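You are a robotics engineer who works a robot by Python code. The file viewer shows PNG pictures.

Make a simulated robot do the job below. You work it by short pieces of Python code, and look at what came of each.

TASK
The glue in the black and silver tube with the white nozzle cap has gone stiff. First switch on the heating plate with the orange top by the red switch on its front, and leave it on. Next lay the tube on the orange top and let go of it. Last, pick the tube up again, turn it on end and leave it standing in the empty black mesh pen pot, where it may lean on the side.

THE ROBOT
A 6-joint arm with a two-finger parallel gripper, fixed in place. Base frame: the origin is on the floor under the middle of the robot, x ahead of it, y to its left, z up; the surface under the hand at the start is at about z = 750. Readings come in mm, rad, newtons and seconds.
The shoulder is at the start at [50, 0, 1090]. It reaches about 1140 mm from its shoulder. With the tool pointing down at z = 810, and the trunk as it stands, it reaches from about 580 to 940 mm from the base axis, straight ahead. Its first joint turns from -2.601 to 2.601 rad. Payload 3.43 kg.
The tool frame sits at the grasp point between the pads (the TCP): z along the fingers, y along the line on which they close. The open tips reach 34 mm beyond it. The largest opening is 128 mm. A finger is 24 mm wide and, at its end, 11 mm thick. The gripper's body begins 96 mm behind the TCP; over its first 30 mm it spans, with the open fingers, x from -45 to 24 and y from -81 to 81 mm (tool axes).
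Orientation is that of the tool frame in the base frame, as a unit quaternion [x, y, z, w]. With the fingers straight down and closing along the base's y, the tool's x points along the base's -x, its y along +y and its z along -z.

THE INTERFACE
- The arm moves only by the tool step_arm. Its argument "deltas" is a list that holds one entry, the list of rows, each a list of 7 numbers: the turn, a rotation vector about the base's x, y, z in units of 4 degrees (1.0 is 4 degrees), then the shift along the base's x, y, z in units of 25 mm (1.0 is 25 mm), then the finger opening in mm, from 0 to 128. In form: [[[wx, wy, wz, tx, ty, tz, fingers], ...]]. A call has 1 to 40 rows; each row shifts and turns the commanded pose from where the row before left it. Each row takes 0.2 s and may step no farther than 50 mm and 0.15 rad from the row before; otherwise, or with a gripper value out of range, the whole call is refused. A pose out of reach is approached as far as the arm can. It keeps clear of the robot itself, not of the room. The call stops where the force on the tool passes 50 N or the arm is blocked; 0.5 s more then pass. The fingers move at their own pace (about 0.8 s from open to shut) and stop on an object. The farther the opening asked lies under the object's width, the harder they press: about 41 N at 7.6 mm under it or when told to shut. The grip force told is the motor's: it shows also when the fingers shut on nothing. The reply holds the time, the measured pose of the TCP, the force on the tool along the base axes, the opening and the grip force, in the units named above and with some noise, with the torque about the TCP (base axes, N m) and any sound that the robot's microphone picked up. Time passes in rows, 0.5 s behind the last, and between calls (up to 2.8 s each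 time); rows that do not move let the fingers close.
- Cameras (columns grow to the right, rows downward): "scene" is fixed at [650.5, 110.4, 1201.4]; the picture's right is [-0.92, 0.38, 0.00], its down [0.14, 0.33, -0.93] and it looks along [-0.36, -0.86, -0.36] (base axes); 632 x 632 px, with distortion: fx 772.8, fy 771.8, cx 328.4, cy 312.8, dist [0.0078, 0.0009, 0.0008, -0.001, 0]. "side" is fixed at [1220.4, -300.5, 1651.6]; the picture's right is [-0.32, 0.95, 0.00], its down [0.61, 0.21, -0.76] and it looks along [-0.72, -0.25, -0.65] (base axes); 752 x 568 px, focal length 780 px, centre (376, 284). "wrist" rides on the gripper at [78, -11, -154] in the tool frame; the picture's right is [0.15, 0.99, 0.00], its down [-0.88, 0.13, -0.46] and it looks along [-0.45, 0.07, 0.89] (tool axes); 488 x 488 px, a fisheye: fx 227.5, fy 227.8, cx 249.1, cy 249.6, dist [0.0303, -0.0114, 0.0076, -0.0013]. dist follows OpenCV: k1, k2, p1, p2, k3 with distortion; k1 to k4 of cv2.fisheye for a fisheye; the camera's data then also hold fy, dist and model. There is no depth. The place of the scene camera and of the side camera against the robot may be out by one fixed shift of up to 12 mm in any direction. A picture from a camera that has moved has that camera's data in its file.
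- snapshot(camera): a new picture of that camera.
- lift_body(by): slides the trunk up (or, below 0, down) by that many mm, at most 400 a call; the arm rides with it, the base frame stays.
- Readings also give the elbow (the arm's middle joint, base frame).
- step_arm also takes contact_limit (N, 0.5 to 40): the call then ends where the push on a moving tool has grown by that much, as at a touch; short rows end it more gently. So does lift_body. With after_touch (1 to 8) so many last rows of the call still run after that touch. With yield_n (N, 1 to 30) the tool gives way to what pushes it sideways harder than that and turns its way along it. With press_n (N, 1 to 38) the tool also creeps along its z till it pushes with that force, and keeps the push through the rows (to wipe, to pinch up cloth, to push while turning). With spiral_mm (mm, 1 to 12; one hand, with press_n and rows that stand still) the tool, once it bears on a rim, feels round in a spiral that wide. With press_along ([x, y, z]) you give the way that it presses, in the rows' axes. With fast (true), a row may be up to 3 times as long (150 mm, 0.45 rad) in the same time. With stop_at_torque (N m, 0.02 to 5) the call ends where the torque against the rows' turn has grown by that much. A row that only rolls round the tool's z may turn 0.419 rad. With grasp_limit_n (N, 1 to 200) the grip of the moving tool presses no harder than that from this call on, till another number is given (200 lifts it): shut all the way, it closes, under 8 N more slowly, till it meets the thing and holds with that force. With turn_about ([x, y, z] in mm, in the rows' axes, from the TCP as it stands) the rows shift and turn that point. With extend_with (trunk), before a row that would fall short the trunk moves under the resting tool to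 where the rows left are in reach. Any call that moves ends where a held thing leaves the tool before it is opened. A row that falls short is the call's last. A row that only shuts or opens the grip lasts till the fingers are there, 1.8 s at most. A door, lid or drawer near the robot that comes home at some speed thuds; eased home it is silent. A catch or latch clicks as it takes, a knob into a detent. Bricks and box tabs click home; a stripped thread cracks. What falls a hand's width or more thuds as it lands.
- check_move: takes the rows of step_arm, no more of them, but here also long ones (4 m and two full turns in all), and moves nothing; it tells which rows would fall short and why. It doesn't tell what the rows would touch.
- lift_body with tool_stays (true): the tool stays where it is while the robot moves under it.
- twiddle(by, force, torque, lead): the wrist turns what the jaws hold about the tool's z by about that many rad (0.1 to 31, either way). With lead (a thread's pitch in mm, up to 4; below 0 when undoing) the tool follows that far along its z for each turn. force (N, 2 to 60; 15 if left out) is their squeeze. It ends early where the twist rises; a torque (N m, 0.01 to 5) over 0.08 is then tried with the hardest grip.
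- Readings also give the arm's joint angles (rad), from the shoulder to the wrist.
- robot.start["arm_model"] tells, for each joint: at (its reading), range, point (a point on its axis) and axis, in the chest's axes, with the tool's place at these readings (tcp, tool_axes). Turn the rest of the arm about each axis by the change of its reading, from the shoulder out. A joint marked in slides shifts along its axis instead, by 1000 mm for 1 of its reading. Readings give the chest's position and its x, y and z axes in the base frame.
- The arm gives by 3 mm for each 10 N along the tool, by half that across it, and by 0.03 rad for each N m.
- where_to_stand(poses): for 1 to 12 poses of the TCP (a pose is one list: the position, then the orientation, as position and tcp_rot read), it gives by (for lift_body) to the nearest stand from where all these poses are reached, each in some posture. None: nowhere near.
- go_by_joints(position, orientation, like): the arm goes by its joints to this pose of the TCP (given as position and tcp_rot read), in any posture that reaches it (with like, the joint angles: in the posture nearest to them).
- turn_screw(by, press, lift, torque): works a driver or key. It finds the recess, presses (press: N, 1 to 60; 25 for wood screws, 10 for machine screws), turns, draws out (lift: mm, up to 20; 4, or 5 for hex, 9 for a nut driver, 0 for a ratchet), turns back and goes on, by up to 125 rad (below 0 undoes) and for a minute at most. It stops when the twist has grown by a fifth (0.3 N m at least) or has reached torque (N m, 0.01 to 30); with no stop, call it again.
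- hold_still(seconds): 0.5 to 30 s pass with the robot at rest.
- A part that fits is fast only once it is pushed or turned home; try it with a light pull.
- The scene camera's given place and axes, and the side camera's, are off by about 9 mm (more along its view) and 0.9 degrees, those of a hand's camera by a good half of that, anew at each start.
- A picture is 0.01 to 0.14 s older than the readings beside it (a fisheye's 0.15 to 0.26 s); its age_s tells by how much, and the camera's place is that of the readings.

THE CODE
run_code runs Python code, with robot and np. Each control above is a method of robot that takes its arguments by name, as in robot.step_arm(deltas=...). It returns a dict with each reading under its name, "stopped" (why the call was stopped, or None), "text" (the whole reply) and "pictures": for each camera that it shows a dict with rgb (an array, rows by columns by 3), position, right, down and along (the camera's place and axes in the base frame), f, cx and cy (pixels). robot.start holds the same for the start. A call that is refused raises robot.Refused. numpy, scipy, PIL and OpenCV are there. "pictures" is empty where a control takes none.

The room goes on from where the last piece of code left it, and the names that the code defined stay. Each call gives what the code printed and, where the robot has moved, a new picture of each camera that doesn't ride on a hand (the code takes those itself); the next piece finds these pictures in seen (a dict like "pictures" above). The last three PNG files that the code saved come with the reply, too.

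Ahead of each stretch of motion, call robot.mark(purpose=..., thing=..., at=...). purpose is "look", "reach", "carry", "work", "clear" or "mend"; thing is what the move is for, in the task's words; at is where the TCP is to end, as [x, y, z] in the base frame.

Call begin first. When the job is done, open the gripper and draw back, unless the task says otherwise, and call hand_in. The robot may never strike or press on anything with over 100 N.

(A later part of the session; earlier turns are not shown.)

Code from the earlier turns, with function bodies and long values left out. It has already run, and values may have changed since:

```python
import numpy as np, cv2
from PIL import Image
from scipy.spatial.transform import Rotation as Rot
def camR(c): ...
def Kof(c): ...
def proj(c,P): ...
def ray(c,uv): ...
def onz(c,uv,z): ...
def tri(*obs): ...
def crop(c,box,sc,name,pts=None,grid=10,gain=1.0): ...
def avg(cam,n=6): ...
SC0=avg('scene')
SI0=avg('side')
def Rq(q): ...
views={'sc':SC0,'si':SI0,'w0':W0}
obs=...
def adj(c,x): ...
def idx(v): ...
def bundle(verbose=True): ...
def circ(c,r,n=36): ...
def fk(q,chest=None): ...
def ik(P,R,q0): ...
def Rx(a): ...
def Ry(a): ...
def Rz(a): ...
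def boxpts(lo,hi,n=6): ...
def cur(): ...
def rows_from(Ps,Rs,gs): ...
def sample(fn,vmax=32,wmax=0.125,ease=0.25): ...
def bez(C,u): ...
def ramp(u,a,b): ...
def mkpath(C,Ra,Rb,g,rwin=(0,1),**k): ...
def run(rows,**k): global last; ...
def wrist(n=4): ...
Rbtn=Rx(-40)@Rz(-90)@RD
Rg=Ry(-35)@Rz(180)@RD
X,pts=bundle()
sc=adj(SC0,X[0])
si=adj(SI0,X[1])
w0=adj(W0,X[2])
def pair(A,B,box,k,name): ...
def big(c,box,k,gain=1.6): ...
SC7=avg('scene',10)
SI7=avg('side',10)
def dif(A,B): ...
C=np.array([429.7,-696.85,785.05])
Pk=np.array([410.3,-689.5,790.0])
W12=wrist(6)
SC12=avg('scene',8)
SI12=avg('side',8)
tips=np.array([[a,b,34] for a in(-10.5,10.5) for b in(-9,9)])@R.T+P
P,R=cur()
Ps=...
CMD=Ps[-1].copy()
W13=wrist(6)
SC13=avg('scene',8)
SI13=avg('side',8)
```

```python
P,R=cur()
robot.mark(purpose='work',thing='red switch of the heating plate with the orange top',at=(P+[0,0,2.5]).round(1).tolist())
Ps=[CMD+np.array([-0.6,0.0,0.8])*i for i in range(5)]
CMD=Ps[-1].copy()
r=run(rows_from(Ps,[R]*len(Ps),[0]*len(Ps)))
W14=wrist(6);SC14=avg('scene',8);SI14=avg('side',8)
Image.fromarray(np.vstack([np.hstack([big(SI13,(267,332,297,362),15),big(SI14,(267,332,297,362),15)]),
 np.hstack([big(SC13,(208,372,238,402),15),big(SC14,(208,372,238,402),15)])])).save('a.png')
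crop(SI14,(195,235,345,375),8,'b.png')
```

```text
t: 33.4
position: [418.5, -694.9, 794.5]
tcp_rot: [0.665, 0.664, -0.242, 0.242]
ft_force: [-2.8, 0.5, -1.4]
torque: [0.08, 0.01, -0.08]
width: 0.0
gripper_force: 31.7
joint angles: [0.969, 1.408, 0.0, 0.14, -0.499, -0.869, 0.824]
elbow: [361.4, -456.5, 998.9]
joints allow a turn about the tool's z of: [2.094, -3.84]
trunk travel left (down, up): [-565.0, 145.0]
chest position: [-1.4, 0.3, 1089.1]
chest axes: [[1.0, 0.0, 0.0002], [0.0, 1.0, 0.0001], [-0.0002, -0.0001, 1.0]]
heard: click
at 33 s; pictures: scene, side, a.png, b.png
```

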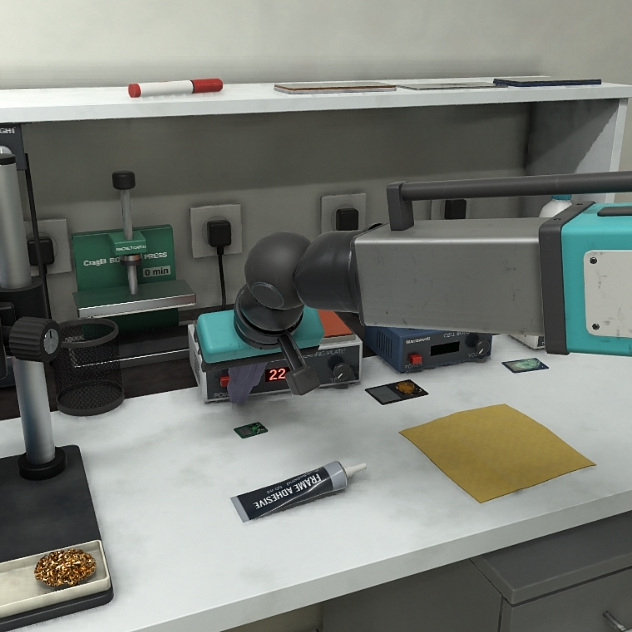

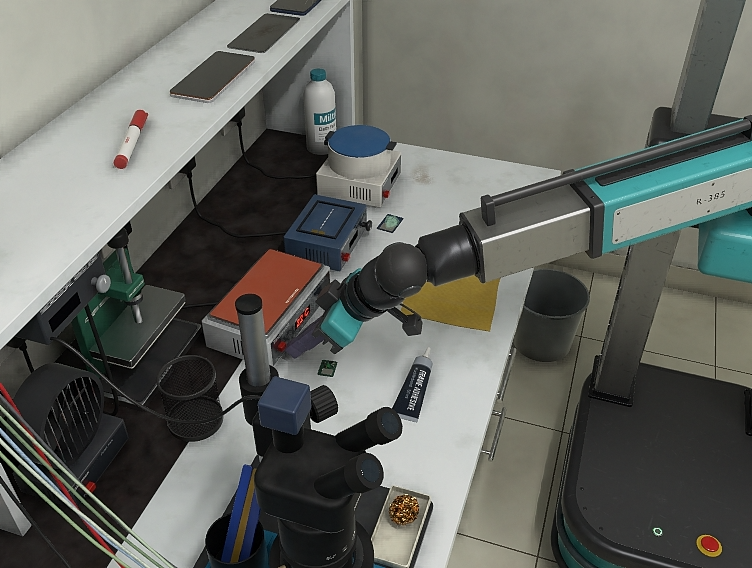

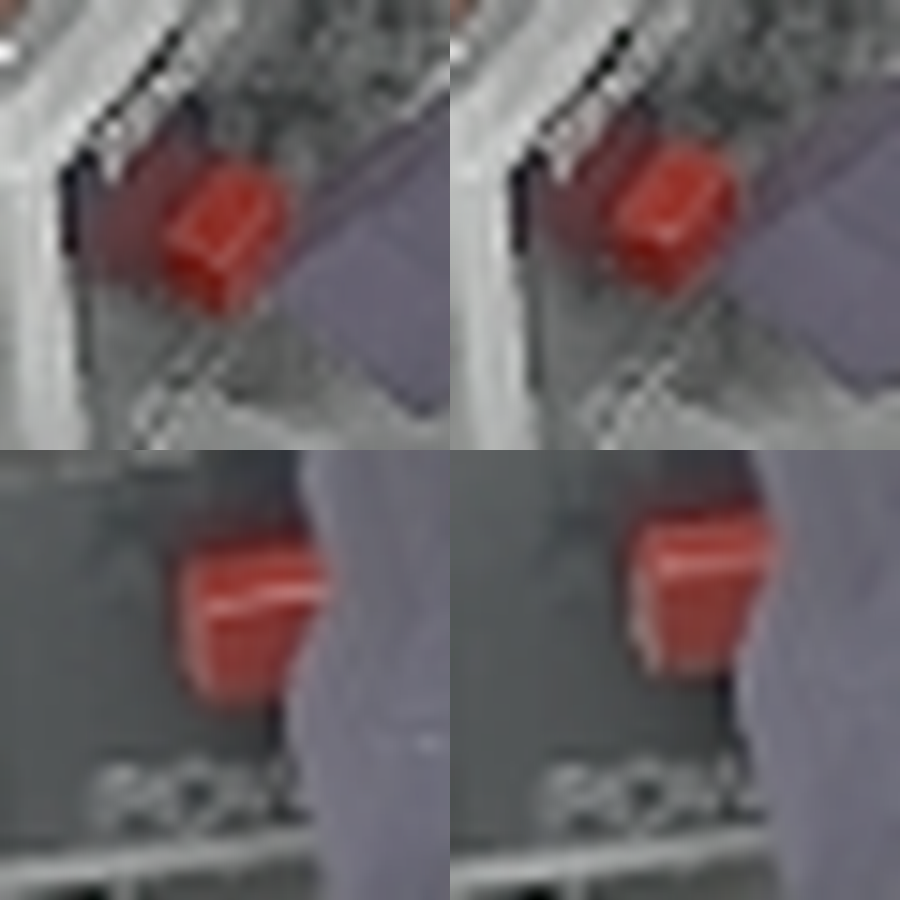

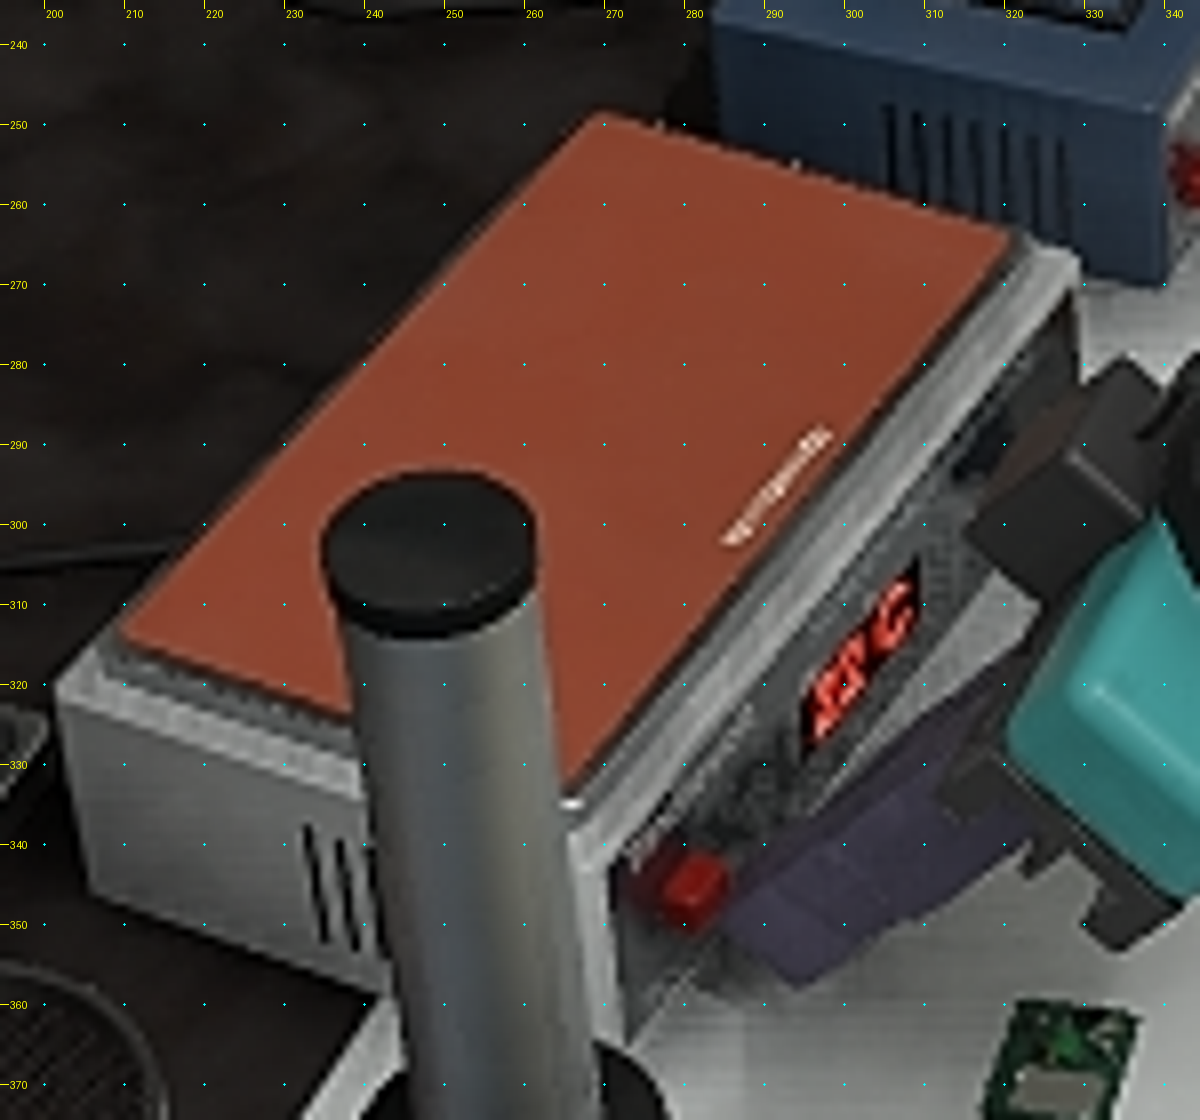

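```python
O={n:onz(si,uv,820) for n,uv in dict(o1=(208.7,313.7),o2=(269.3,248),o3=(321.3,263.5)).items()}
O['o4']=O['o1']+O['o3']-O['o2']; OC=(O['o1']+O['o3'])/2; d=O['o1']-O['o2']
print(O,OC,np.degrees(np.arctan2(d[1],d[0])))
def ony(c,uv,y):
    o,d=ray(c,uv); return o+d*(y-o[1])/d[1]
print('shoulder',ony(sc,(341,473),-511))
P,R=cur()
Pg=np.array([367.5,-511,786.5]); Ppre=Pg-42*Rg[:,2]
p1=[P,P+[-0.5,3,0],P+[-1,10,0.5],P+[-2,22,4]]
rowsA=rows_from(p1,[Rbtn]*4,[0]*4)
pth=mkpath([p1[-1],p1[-1]+[-5,50,45],Ppre+[-15,-25,55],Ppre],Rbtn,Rg,lambda u:0 if u<0.05 else 60,rwin=(0,0.88),ease=0.18)
rowsB=rows_from(*pth)
t=robot.check_move(deltas=[rowsA+rowsB])['text'];print(len(rowsB),t)
if t.startswith('every'):
    robot.mark(purpose='reach',thing='black and silver glue tube',at=Pg.tolist())
    r=run(rowsA+rowsB)
    W15=wrist(); w15=adj(W15,X[2]); P,R=cur(); print(P-Ppre,np.degrees(Rot.from_matrix(R@Rg.T).as_rotvec()))
    TP=np.array([[339.2,-511.2,766.2],[479.4,-489,750],[479.7,-532.1,750],[370,-511,777],[370,-497,763],[370,-525,763]])
    crop(W15,(150,110,350,330),5,'a.png',pts=proj(w15,TP))
```

```text
{'o1': array([ 432.92, -849.82,  820.  ]), 'o2': array([ 245.02, -830.97,  820.  ]), 'o3': array([ 255.89, -728.25,  820.  ]), 'o4': array([ 443.79, -747.11,  820.  ])} [ 344.41 -789.04  820.  ] -5.7310551021574305
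shoulder [ 367.32 -511.    763.16]
20 every row is in reach
t: 38.5
position: [344.3, -511.1, 820.3]
tcp_rot: [0.953, 0.0, 0.302, 0.001]
ft_force: [-0.3, -0.3, 0.7]
torque: [-0.01, -0.02, -0.01]
width: 60.4
gripper_force: 0.0
joint angles: [1.281, 1.445, 0.0, 0.017, 0.611, -1.3, 1.737]
elbow: [174.8, -415.3, 1035.8]
joints allow a turn about the tool's z of: [1.222, -4.712]
trunk travel left (down, up): [-565.0, 145.0]
chest position: [-1.3, 0.4, 1089.2]
chest axes: [[1.0, 0.0, 0.0001], [0.0, 1.0, 0.0], [-0.0001, 0.0, 1.0]]
[ 0.89 -0.1  -0.6 ] [-0.11 -0.17 -0.03]
at 38 s; pictures: scene, side, a.png
```

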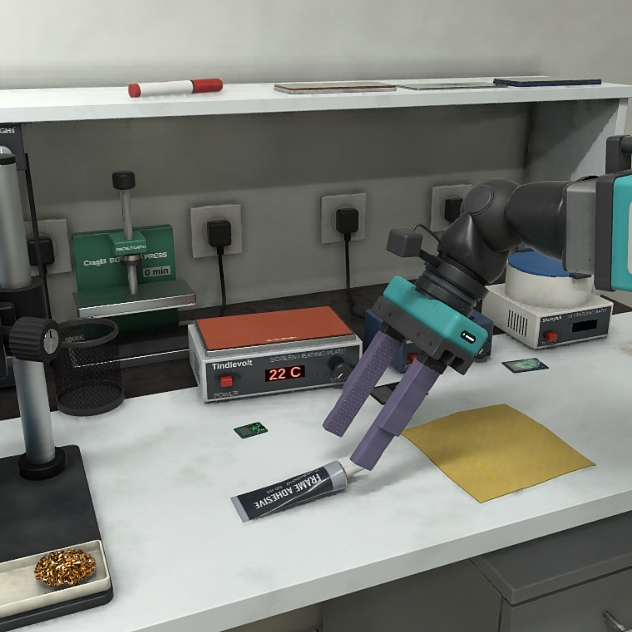

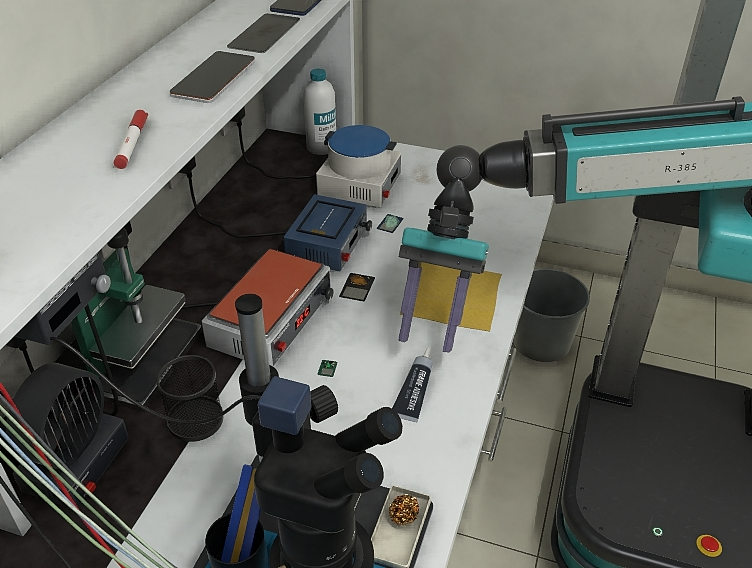

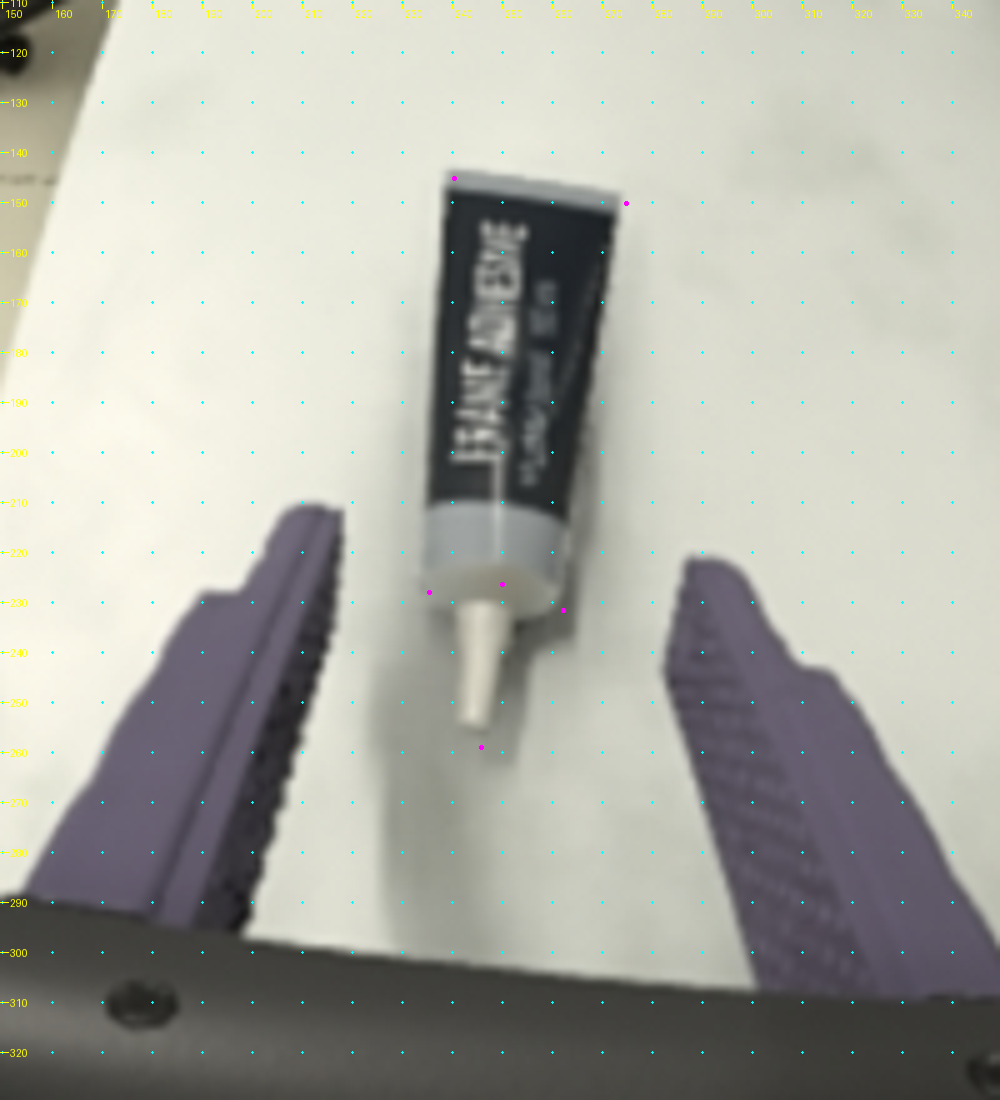

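```python
views['w15']=W15
obs['t_a']=dict(sc=(243,522),si=(416.7,421.6),w0=(270.7,281.2),w15=(238.7,143.3))
obs['t_b']=dict(sc=(229.7,497),w0=(250.7,279),w15=(273.7,148.3),w1=(406.3,85.7))
obs['t_n']=dict(sc=(365.5,465),si=(428.5,347),w0=(274,220),w15=(244.2,254.8))
X,pts=bundle()
sc=adj(SC0,X[0]);si=adj(SI0,X[1]);w15=adj(W15,X[2])
for n in('t_a','t_b','t_n','o1','o3','g1'):print(n,pts[n])
print('shoulder',onz(w15,(234.3,225.5),763),onz(w15,(261.5,229),763))
SC15=avg('scene');SI15=avg('side');P,R=cur()
tips=np.array([[a,b,34] for a in(-10.5,10.5) for b in(-39,-30,30,39)])@R.T+P
crop(SC15,(300,390,400,500),8,'a.png',pts=proj(sc,tips))
crop(SI15,(380,300,470,380),9,'b.png',pts=proj(si,tips))
```

```text
cost 18.490918088169508 213 2.2053735216231303
[0.02 4.78 3.63] [ 0.24  0.14 -0.47]
[-1.05 -5.5   6.1 ] [ 0.08  0.25 -0.18]
[-4.03 -1.44 -4.65] [-0.37  0.25  0.21]
z 750.4476500833741
t_a [ 481.03 -487.88  750.57]
t_b [ 481.27 -531.81  751.12]
t_n [ 341.03 -509.81  767.45]
o1 [ 434.92 -831.76  821.68]
o3 [ 246.97 -727.04  820.75]
g1 [ 438.94 -664.88  750.67]
shoulder [ 371.77 -496.32  763.  ] [ 371.79 -524.89  763.  ]
at 38 s; pictures: a.png, b.png
```

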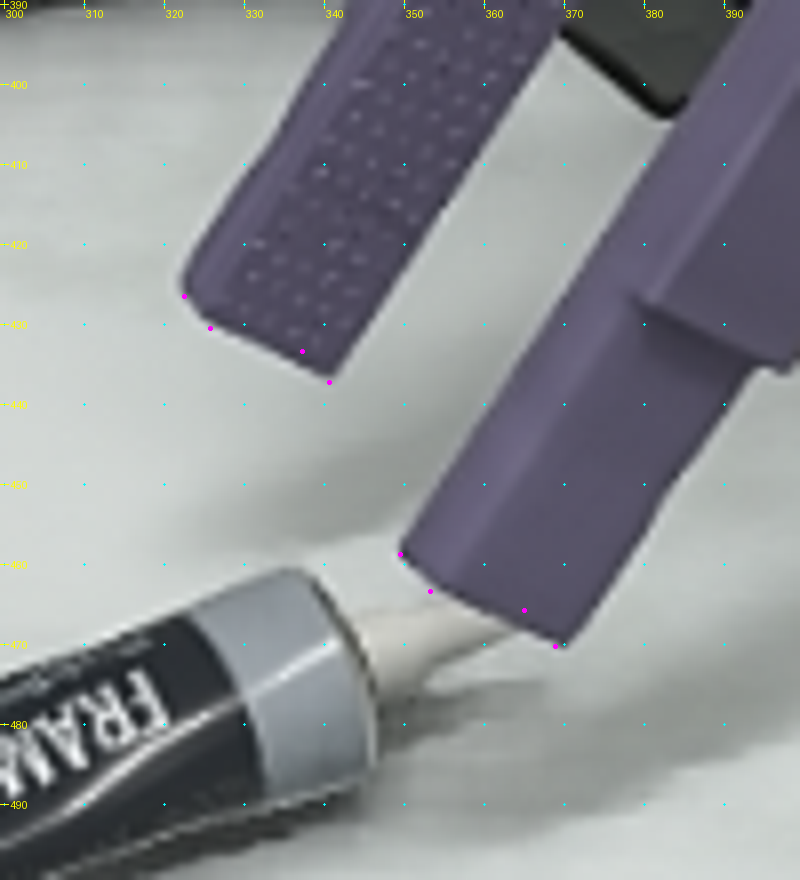

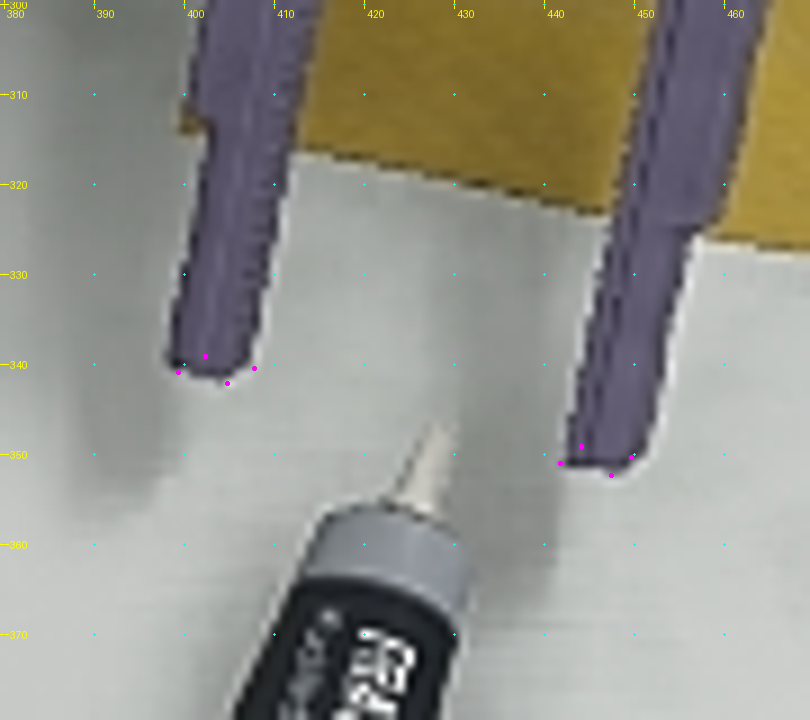

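```python
P,R=cur()
Pg=np.array([372,-510.2,787.0])
robot.mark(purpose='reach',thing='black and silver glue tube',at=Pg.tolist())
rows=rows_from(*mkpath([P,Pg],Rg,Rg,lambda u:48,vmax=14))
r=run(rows+[[0,0,0,0,0,0,0]],grasp_limit_n=16)
W16=wrist();SC16=avg('scene')
crop(W16,(170,110,330,310),4,'a.png',grid=0)
crop(SC16,(220,420,390,530),6,'b.png',grid=0)
```

```text
t: 41.4
position: [370.7, -510.1, 788.6]
tcp_rot: [0.954, -0.001, 0.301, -0.001]
ft_force: [-0.8, 0.2, 0.3]
torque: [0.0, -0.01, -0.02]
width: 32.2
gripper_force: 14.1
joint angles: [1.234, 1.389, 0.0, 0.031, 0.611, -1.23, 1.745]
elbow: [198.8, -415.7, 1008.9]
joints allow a turn about the tool's z of: [1.222, -4.712]
trunk travel left (down, up): [-565.0, 145.0]
chest position: [-1.4, 0.4, 1089.2]
chest axes: [[1.0, 0.0, 0.0001], [0.0, 1.0, 0.0], [-0.0001, 0.0, 1.0]]
at 41 s; pictures: scene, side, a.png, b.png
```

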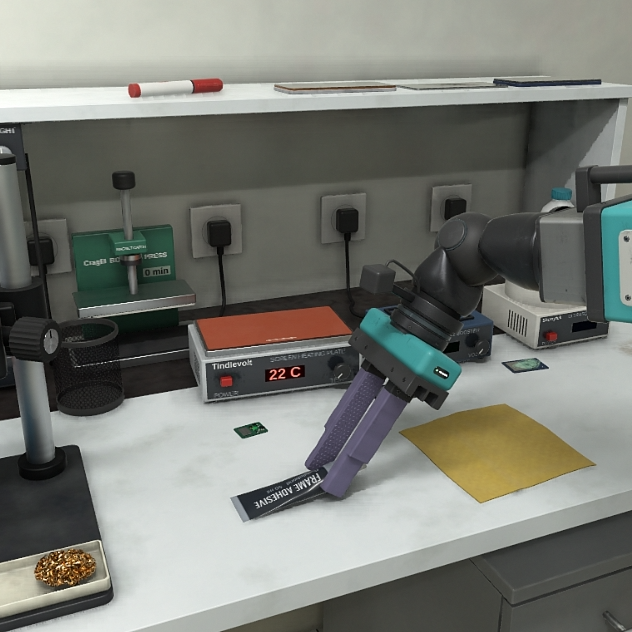

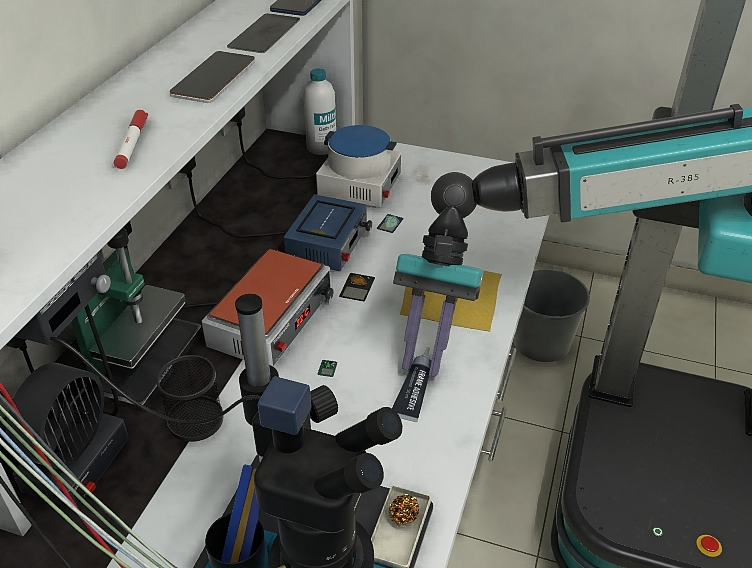

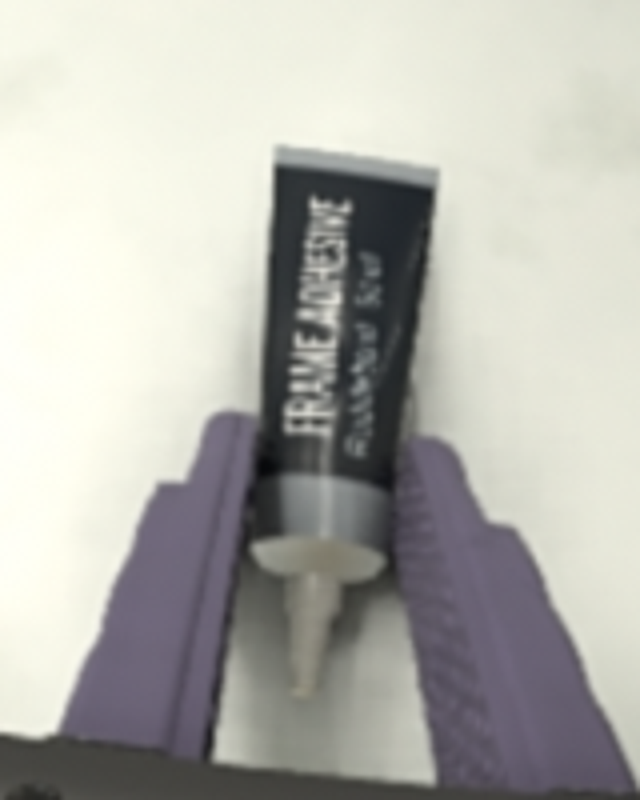

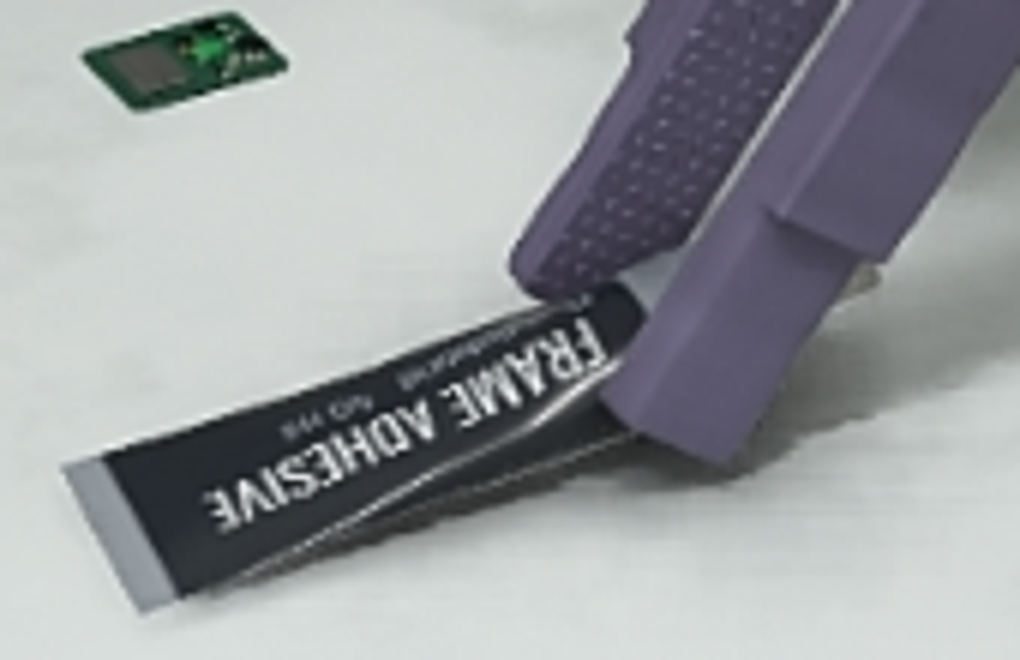

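```python
P,R=cur(); PG1=P.copy(); RG1=R.copy()
TUBE_T={n:R.T@(pts[n]-P) for n in('t_a','t_b','t_n')}
Rpl=Rz(-8)@Rg
Ppl=np.array([309,-773.4,859.6])
robot.mark(purpose='carry',thing='glue tube onto the orange top of the heating plate',at=Ppl.tolist())
pth=mkpath([P,P+[0,-5,120],Ppl+[10,50,110],Ppl+[0,0,14]],Rg,Rpl,0,ease=0.2)
rows=rows_from(*pth); print(robot.check_move(deltas=[rows])['text'],np.array(pth[0])[:6])
r=run(rows[:3])
W17=wrist(2)
def tail_row(W):
    g=W['rgb'].astype(float).mean(2)[130:215,248:266].mean(1); return 130+int(np.argmax(g<70))
print(tail_row(W16),tail_row(W17))
if abs(tail_row(W16)-tail_row(W17))<=2 and r['width']>28:
    r=run(rows[3:])
W18=wrist();SC18=avg('scene');SI18=avg('side');P,R=cur()
T=np.array([R@v+P for v in TUBE_T.values()]);print(T)
crop(W18,(150,90,350,330),4,'a.png',grid=0,pts=proj(adj(W18,X[2]),T))
u,v=proj(sc,T.mean(0))[0].astype(int)
crop(SC18,(u-80,v-60,u+110,v+60),6,'b.png',grid=0,pts=proj(sc,T))
```

```text
every row is in reach [[ 370.7  -510.1   788.6 ]
 [ 370.66 -510.49  794.28]
 [ 370.09 -513.47  810.9 ]
 [ 367.75 -523.89  836.58]
 [ 363.45 -542.18  861.68]
 [ 357.95 -565.22  882.25]]
t: 42.5
position: [368.6, -524.6, 836.2]
tcp_rot: [0.954, -0.008, 0.3, 0.002]
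ft_force: [0.4, -0.6, -0.8]
torque: [-0.05, -0.01, -0.01]
width: 32.2
gripper_force: 13.3
joint angles: [1.243, 1.478, 0.0, 0.035, 0.593, -1.302, 1.805]
elbow: [194.4, -427.3, 1047.7]
joints allow a turn about the tool's z of: [1.047, -4.712]
trunk travel left (down, up): [-565.0, 145.0]
chest position: [-1.3, 0.3, 1089.1]
chest axes: [[1.0, 0.0, 0.0001], [0.0, 1.0, 0.0001], [-0.0001, -0.0001, 1.0]]
154 154
t: 45.1
position: [309.6, -775.2, 870.5]
tcp_rot: [0.952, -0.065, 0.299, 0.018]
ft_force: [0.3, 0.4, -0.9]
torque: [0.01, 0.03, 0.03]
width: 32.2
gripper_force: 13.4
joint angles: [1.414, 1.55, 0.0, 0.244, 0.593, -1.388, 1.805]
elbow: [153.2, -654.2, 1076.2]
joints allow a turn about the tool's z of: [1.047, -4.712]
trunk travel left (down, up): [-565.0, 145.0]
chest position: [-1.4, 0.3, 1089.2]
chest axes: [[1.0, 0.0, 0.0002], [0.0, 1.0, 0.0001], [-0.0002, -0.0001, 1.0]]
[[ 421.81 -767.78  832.19]
 [ 416.2  -811.35  832.65]
 [ 280.18 -770.91  849.44]]
at 45 s; pictures: scene, side, a.png, b.png
```

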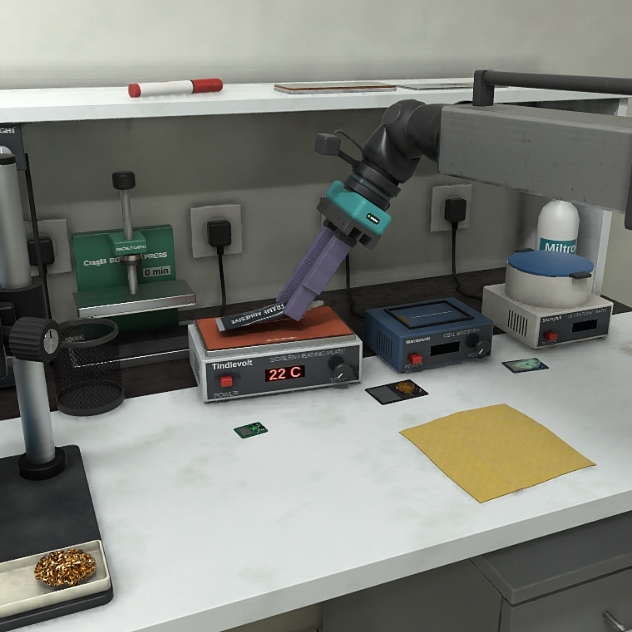

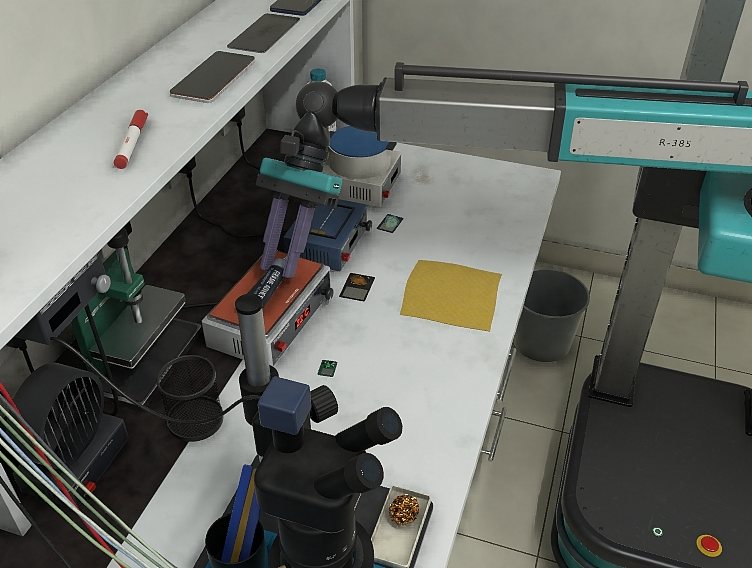

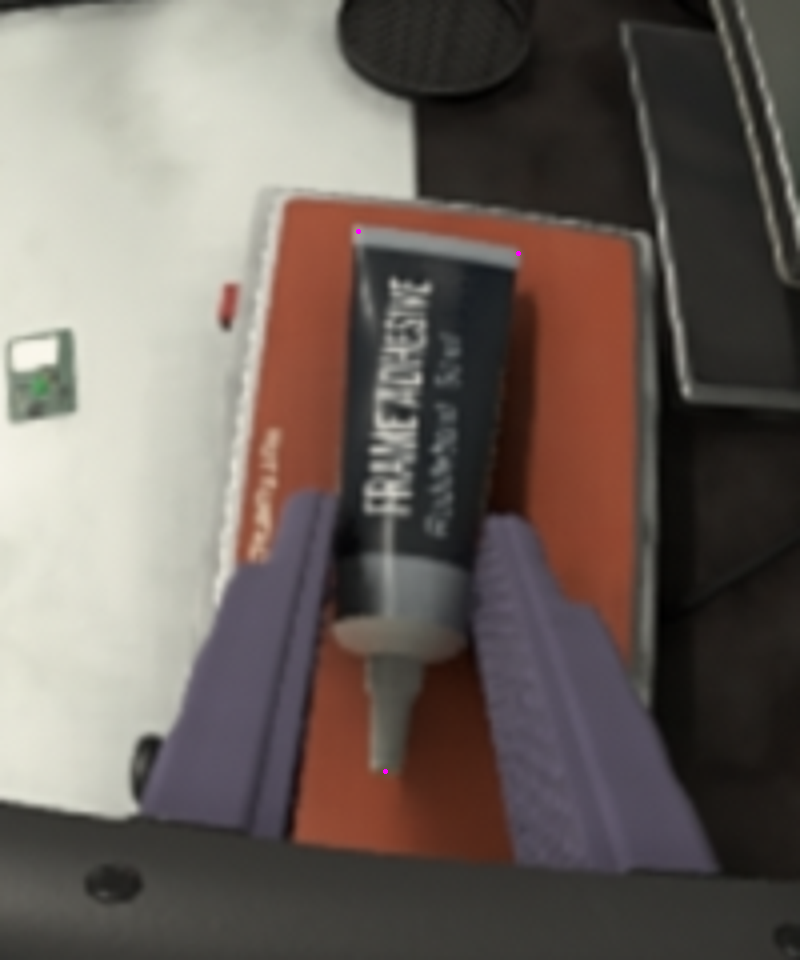

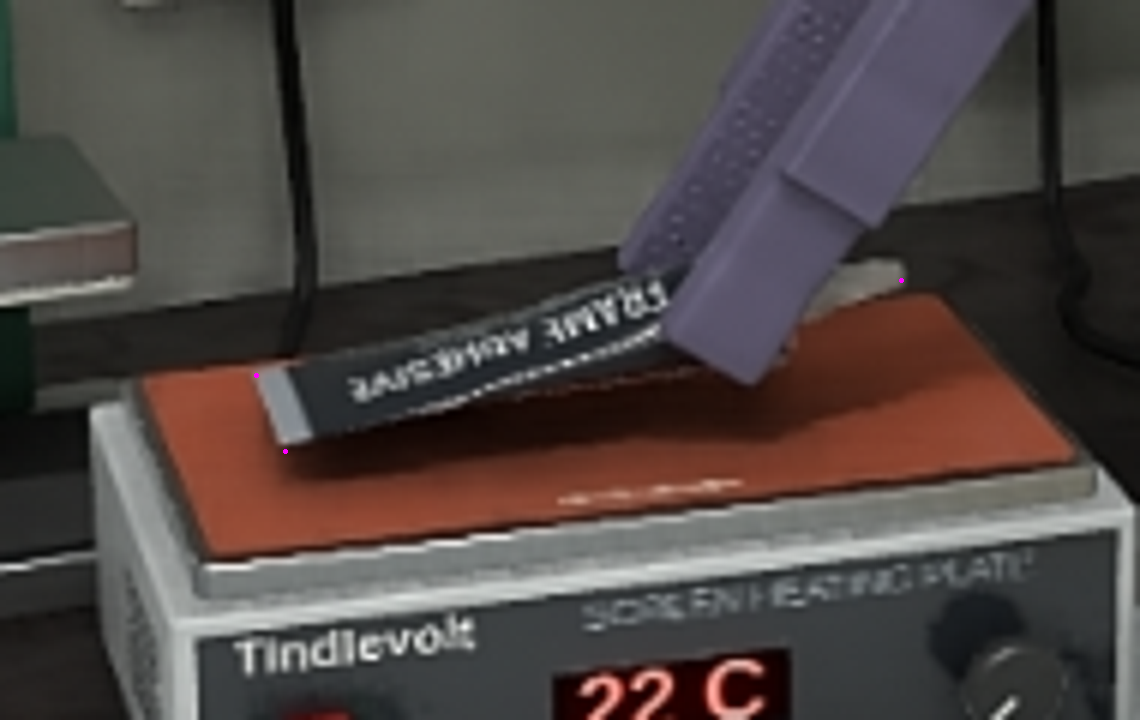

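```python
P,R=cur()
dz=[0,3,6,8.5,10,11,12,13,14,15,16,17]
Ps=[P+[-min(d,8)*0.3,0,-d] for d in dz]
r=run(rows_from(Ps,[R]*len(Ps),[0]*len(Ps)),contact_limit=2.5)
```

```text
t: 47.6
position: [306.9, -774.9, 860.2]
tcp_rot: [0.951, -0.066, 0.301, 0.02]
ft_force: [0.0, -0.1, 1.0]
torque: [0.0, -0.03, -0.01]
width: 32.2
gripper_force: 13.3
joint angles: [1.419, 1.534, 0.0, 0.244, 0.597, -1.375, 1.791]
elbow: [148.5, -657.4, 1065.7]
joints allow a turn about the tool's z of: [1.222, -4.712]
trunk travel left (down, up): [-565.0, 145.0]
chest position: [-1.4, 0.4, 1089.2]
chest axes: [[1.0, 0.0, 0.0002], [0.0, 1.0, 0.0], [-0.0002, 0.0, 1.0]]
stopped in row 10: the force on the tool changed by as much as was asked; the commanded pose now lies on the row's line, as far along as the tool got
at 48 s; pictures: scene, side
```

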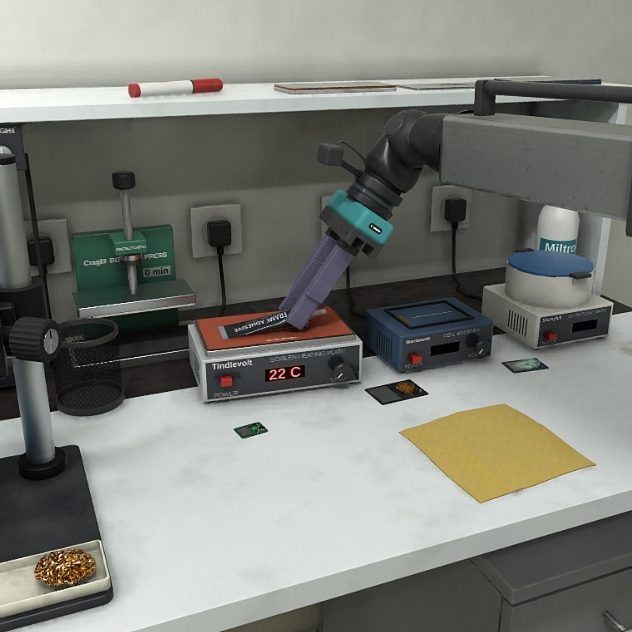

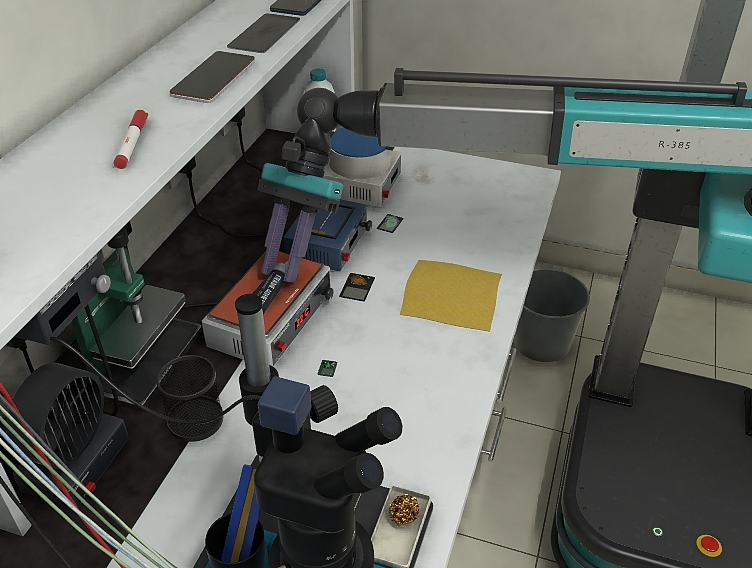

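```python
P,R=cur(); PL=P.copy(); RL=R.copy()
Pb=P-40*R[:,2]
robot.mark(purpose='clear',thing='glue tube on the orange top',at=Pb.round(1).tolist())
r=run([[0,0,0,0,0,0,56]]+rows_from(*mkpath([P,Pb],R,R,56,vmax=14)))
r=robot.hold_still(seconds=5); last=r; print(r['text'])
W19=wrist();SC19=avg('scene');SI19=avg('side');w19=adj(W19,X[2])
T=np.array([RL@v+PL for v in TUBE_T.values()]);print(T)
potc=tri((sc,(82.3,330.7)),(si,(186.1,375.7)));print(potc)
crop(W19,(150,20,350,300),4,'a.png',grid=10,pts=proj(w19,np.r_[T,circ(potc[0],40.5),circ([*potc[0][:2],750.5],40.5)]),gain=1.7)
crop(SC19,(170,250,380,410),6,'b.png',grid=0,pts=proj(sc,T))
```

```text
t: 49.5
position: [282.7, -770.3, 891.6]
tcp_rot: [0.951, -0.066, 0.301, 0.02]
ft_force: [-0.7, 0.3, -0.1]
torque: [0.0, 0.01, 0.01]
width: 56.3
gripper_force: 0.0
joint angles: [1.447, 1.576, 0.0, 0.237, 0.595, -1.426, 1.791]
elbow: [131.2, -651.8, 1092.4]
joints allow a turn about the tool's z of: [1.222, -4.712]
trunk travel left (down, up): [-565.0, 145.0]
chest position: [-1.4, 0.4, 1089.2]
chest axes: [[1.0, 0.0, 0.0002], [0.0, 1.0, 0.0], [-0.0002, 0.0, 1.0]]
t: 54.5
position: [283.1, -770.4, 891.5]
tcp_rot: [0.951, -0.066, 0.301, 0.02]
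ft_force: [0.4, -1.0, -0.9]
mean force: [-0.09, -0.13, -0.02]
torque: [0.0, -0.02, 0.0]
width: 56.3
gripper_force: 0.1
joint angles: [1.447, 1.576, 0.0, 0.237, 0.595, -1.426, 1.791]
elbow: [131.2, -651.8, 1092.4]
trunk travel left (down, up): [-565.0, 145.0]
chest position: [-1.4, 0.4, 1089.2]
chest axes: [[1.0, 0.0, 0.0002], [0.0, 1.0, 0.0], [-0.0002, 0.0, 1.0]]
[[ 419.29 -767.97  822.34]
 [ 413.54 -811.52  822.92]
 [ 277.58 -770.59  839.  ]]
(array([ 583.77, -801.26,  846.43]), [0.0, 0.0])
at 54 s; pictures: scene, side, a.png, b.png
```

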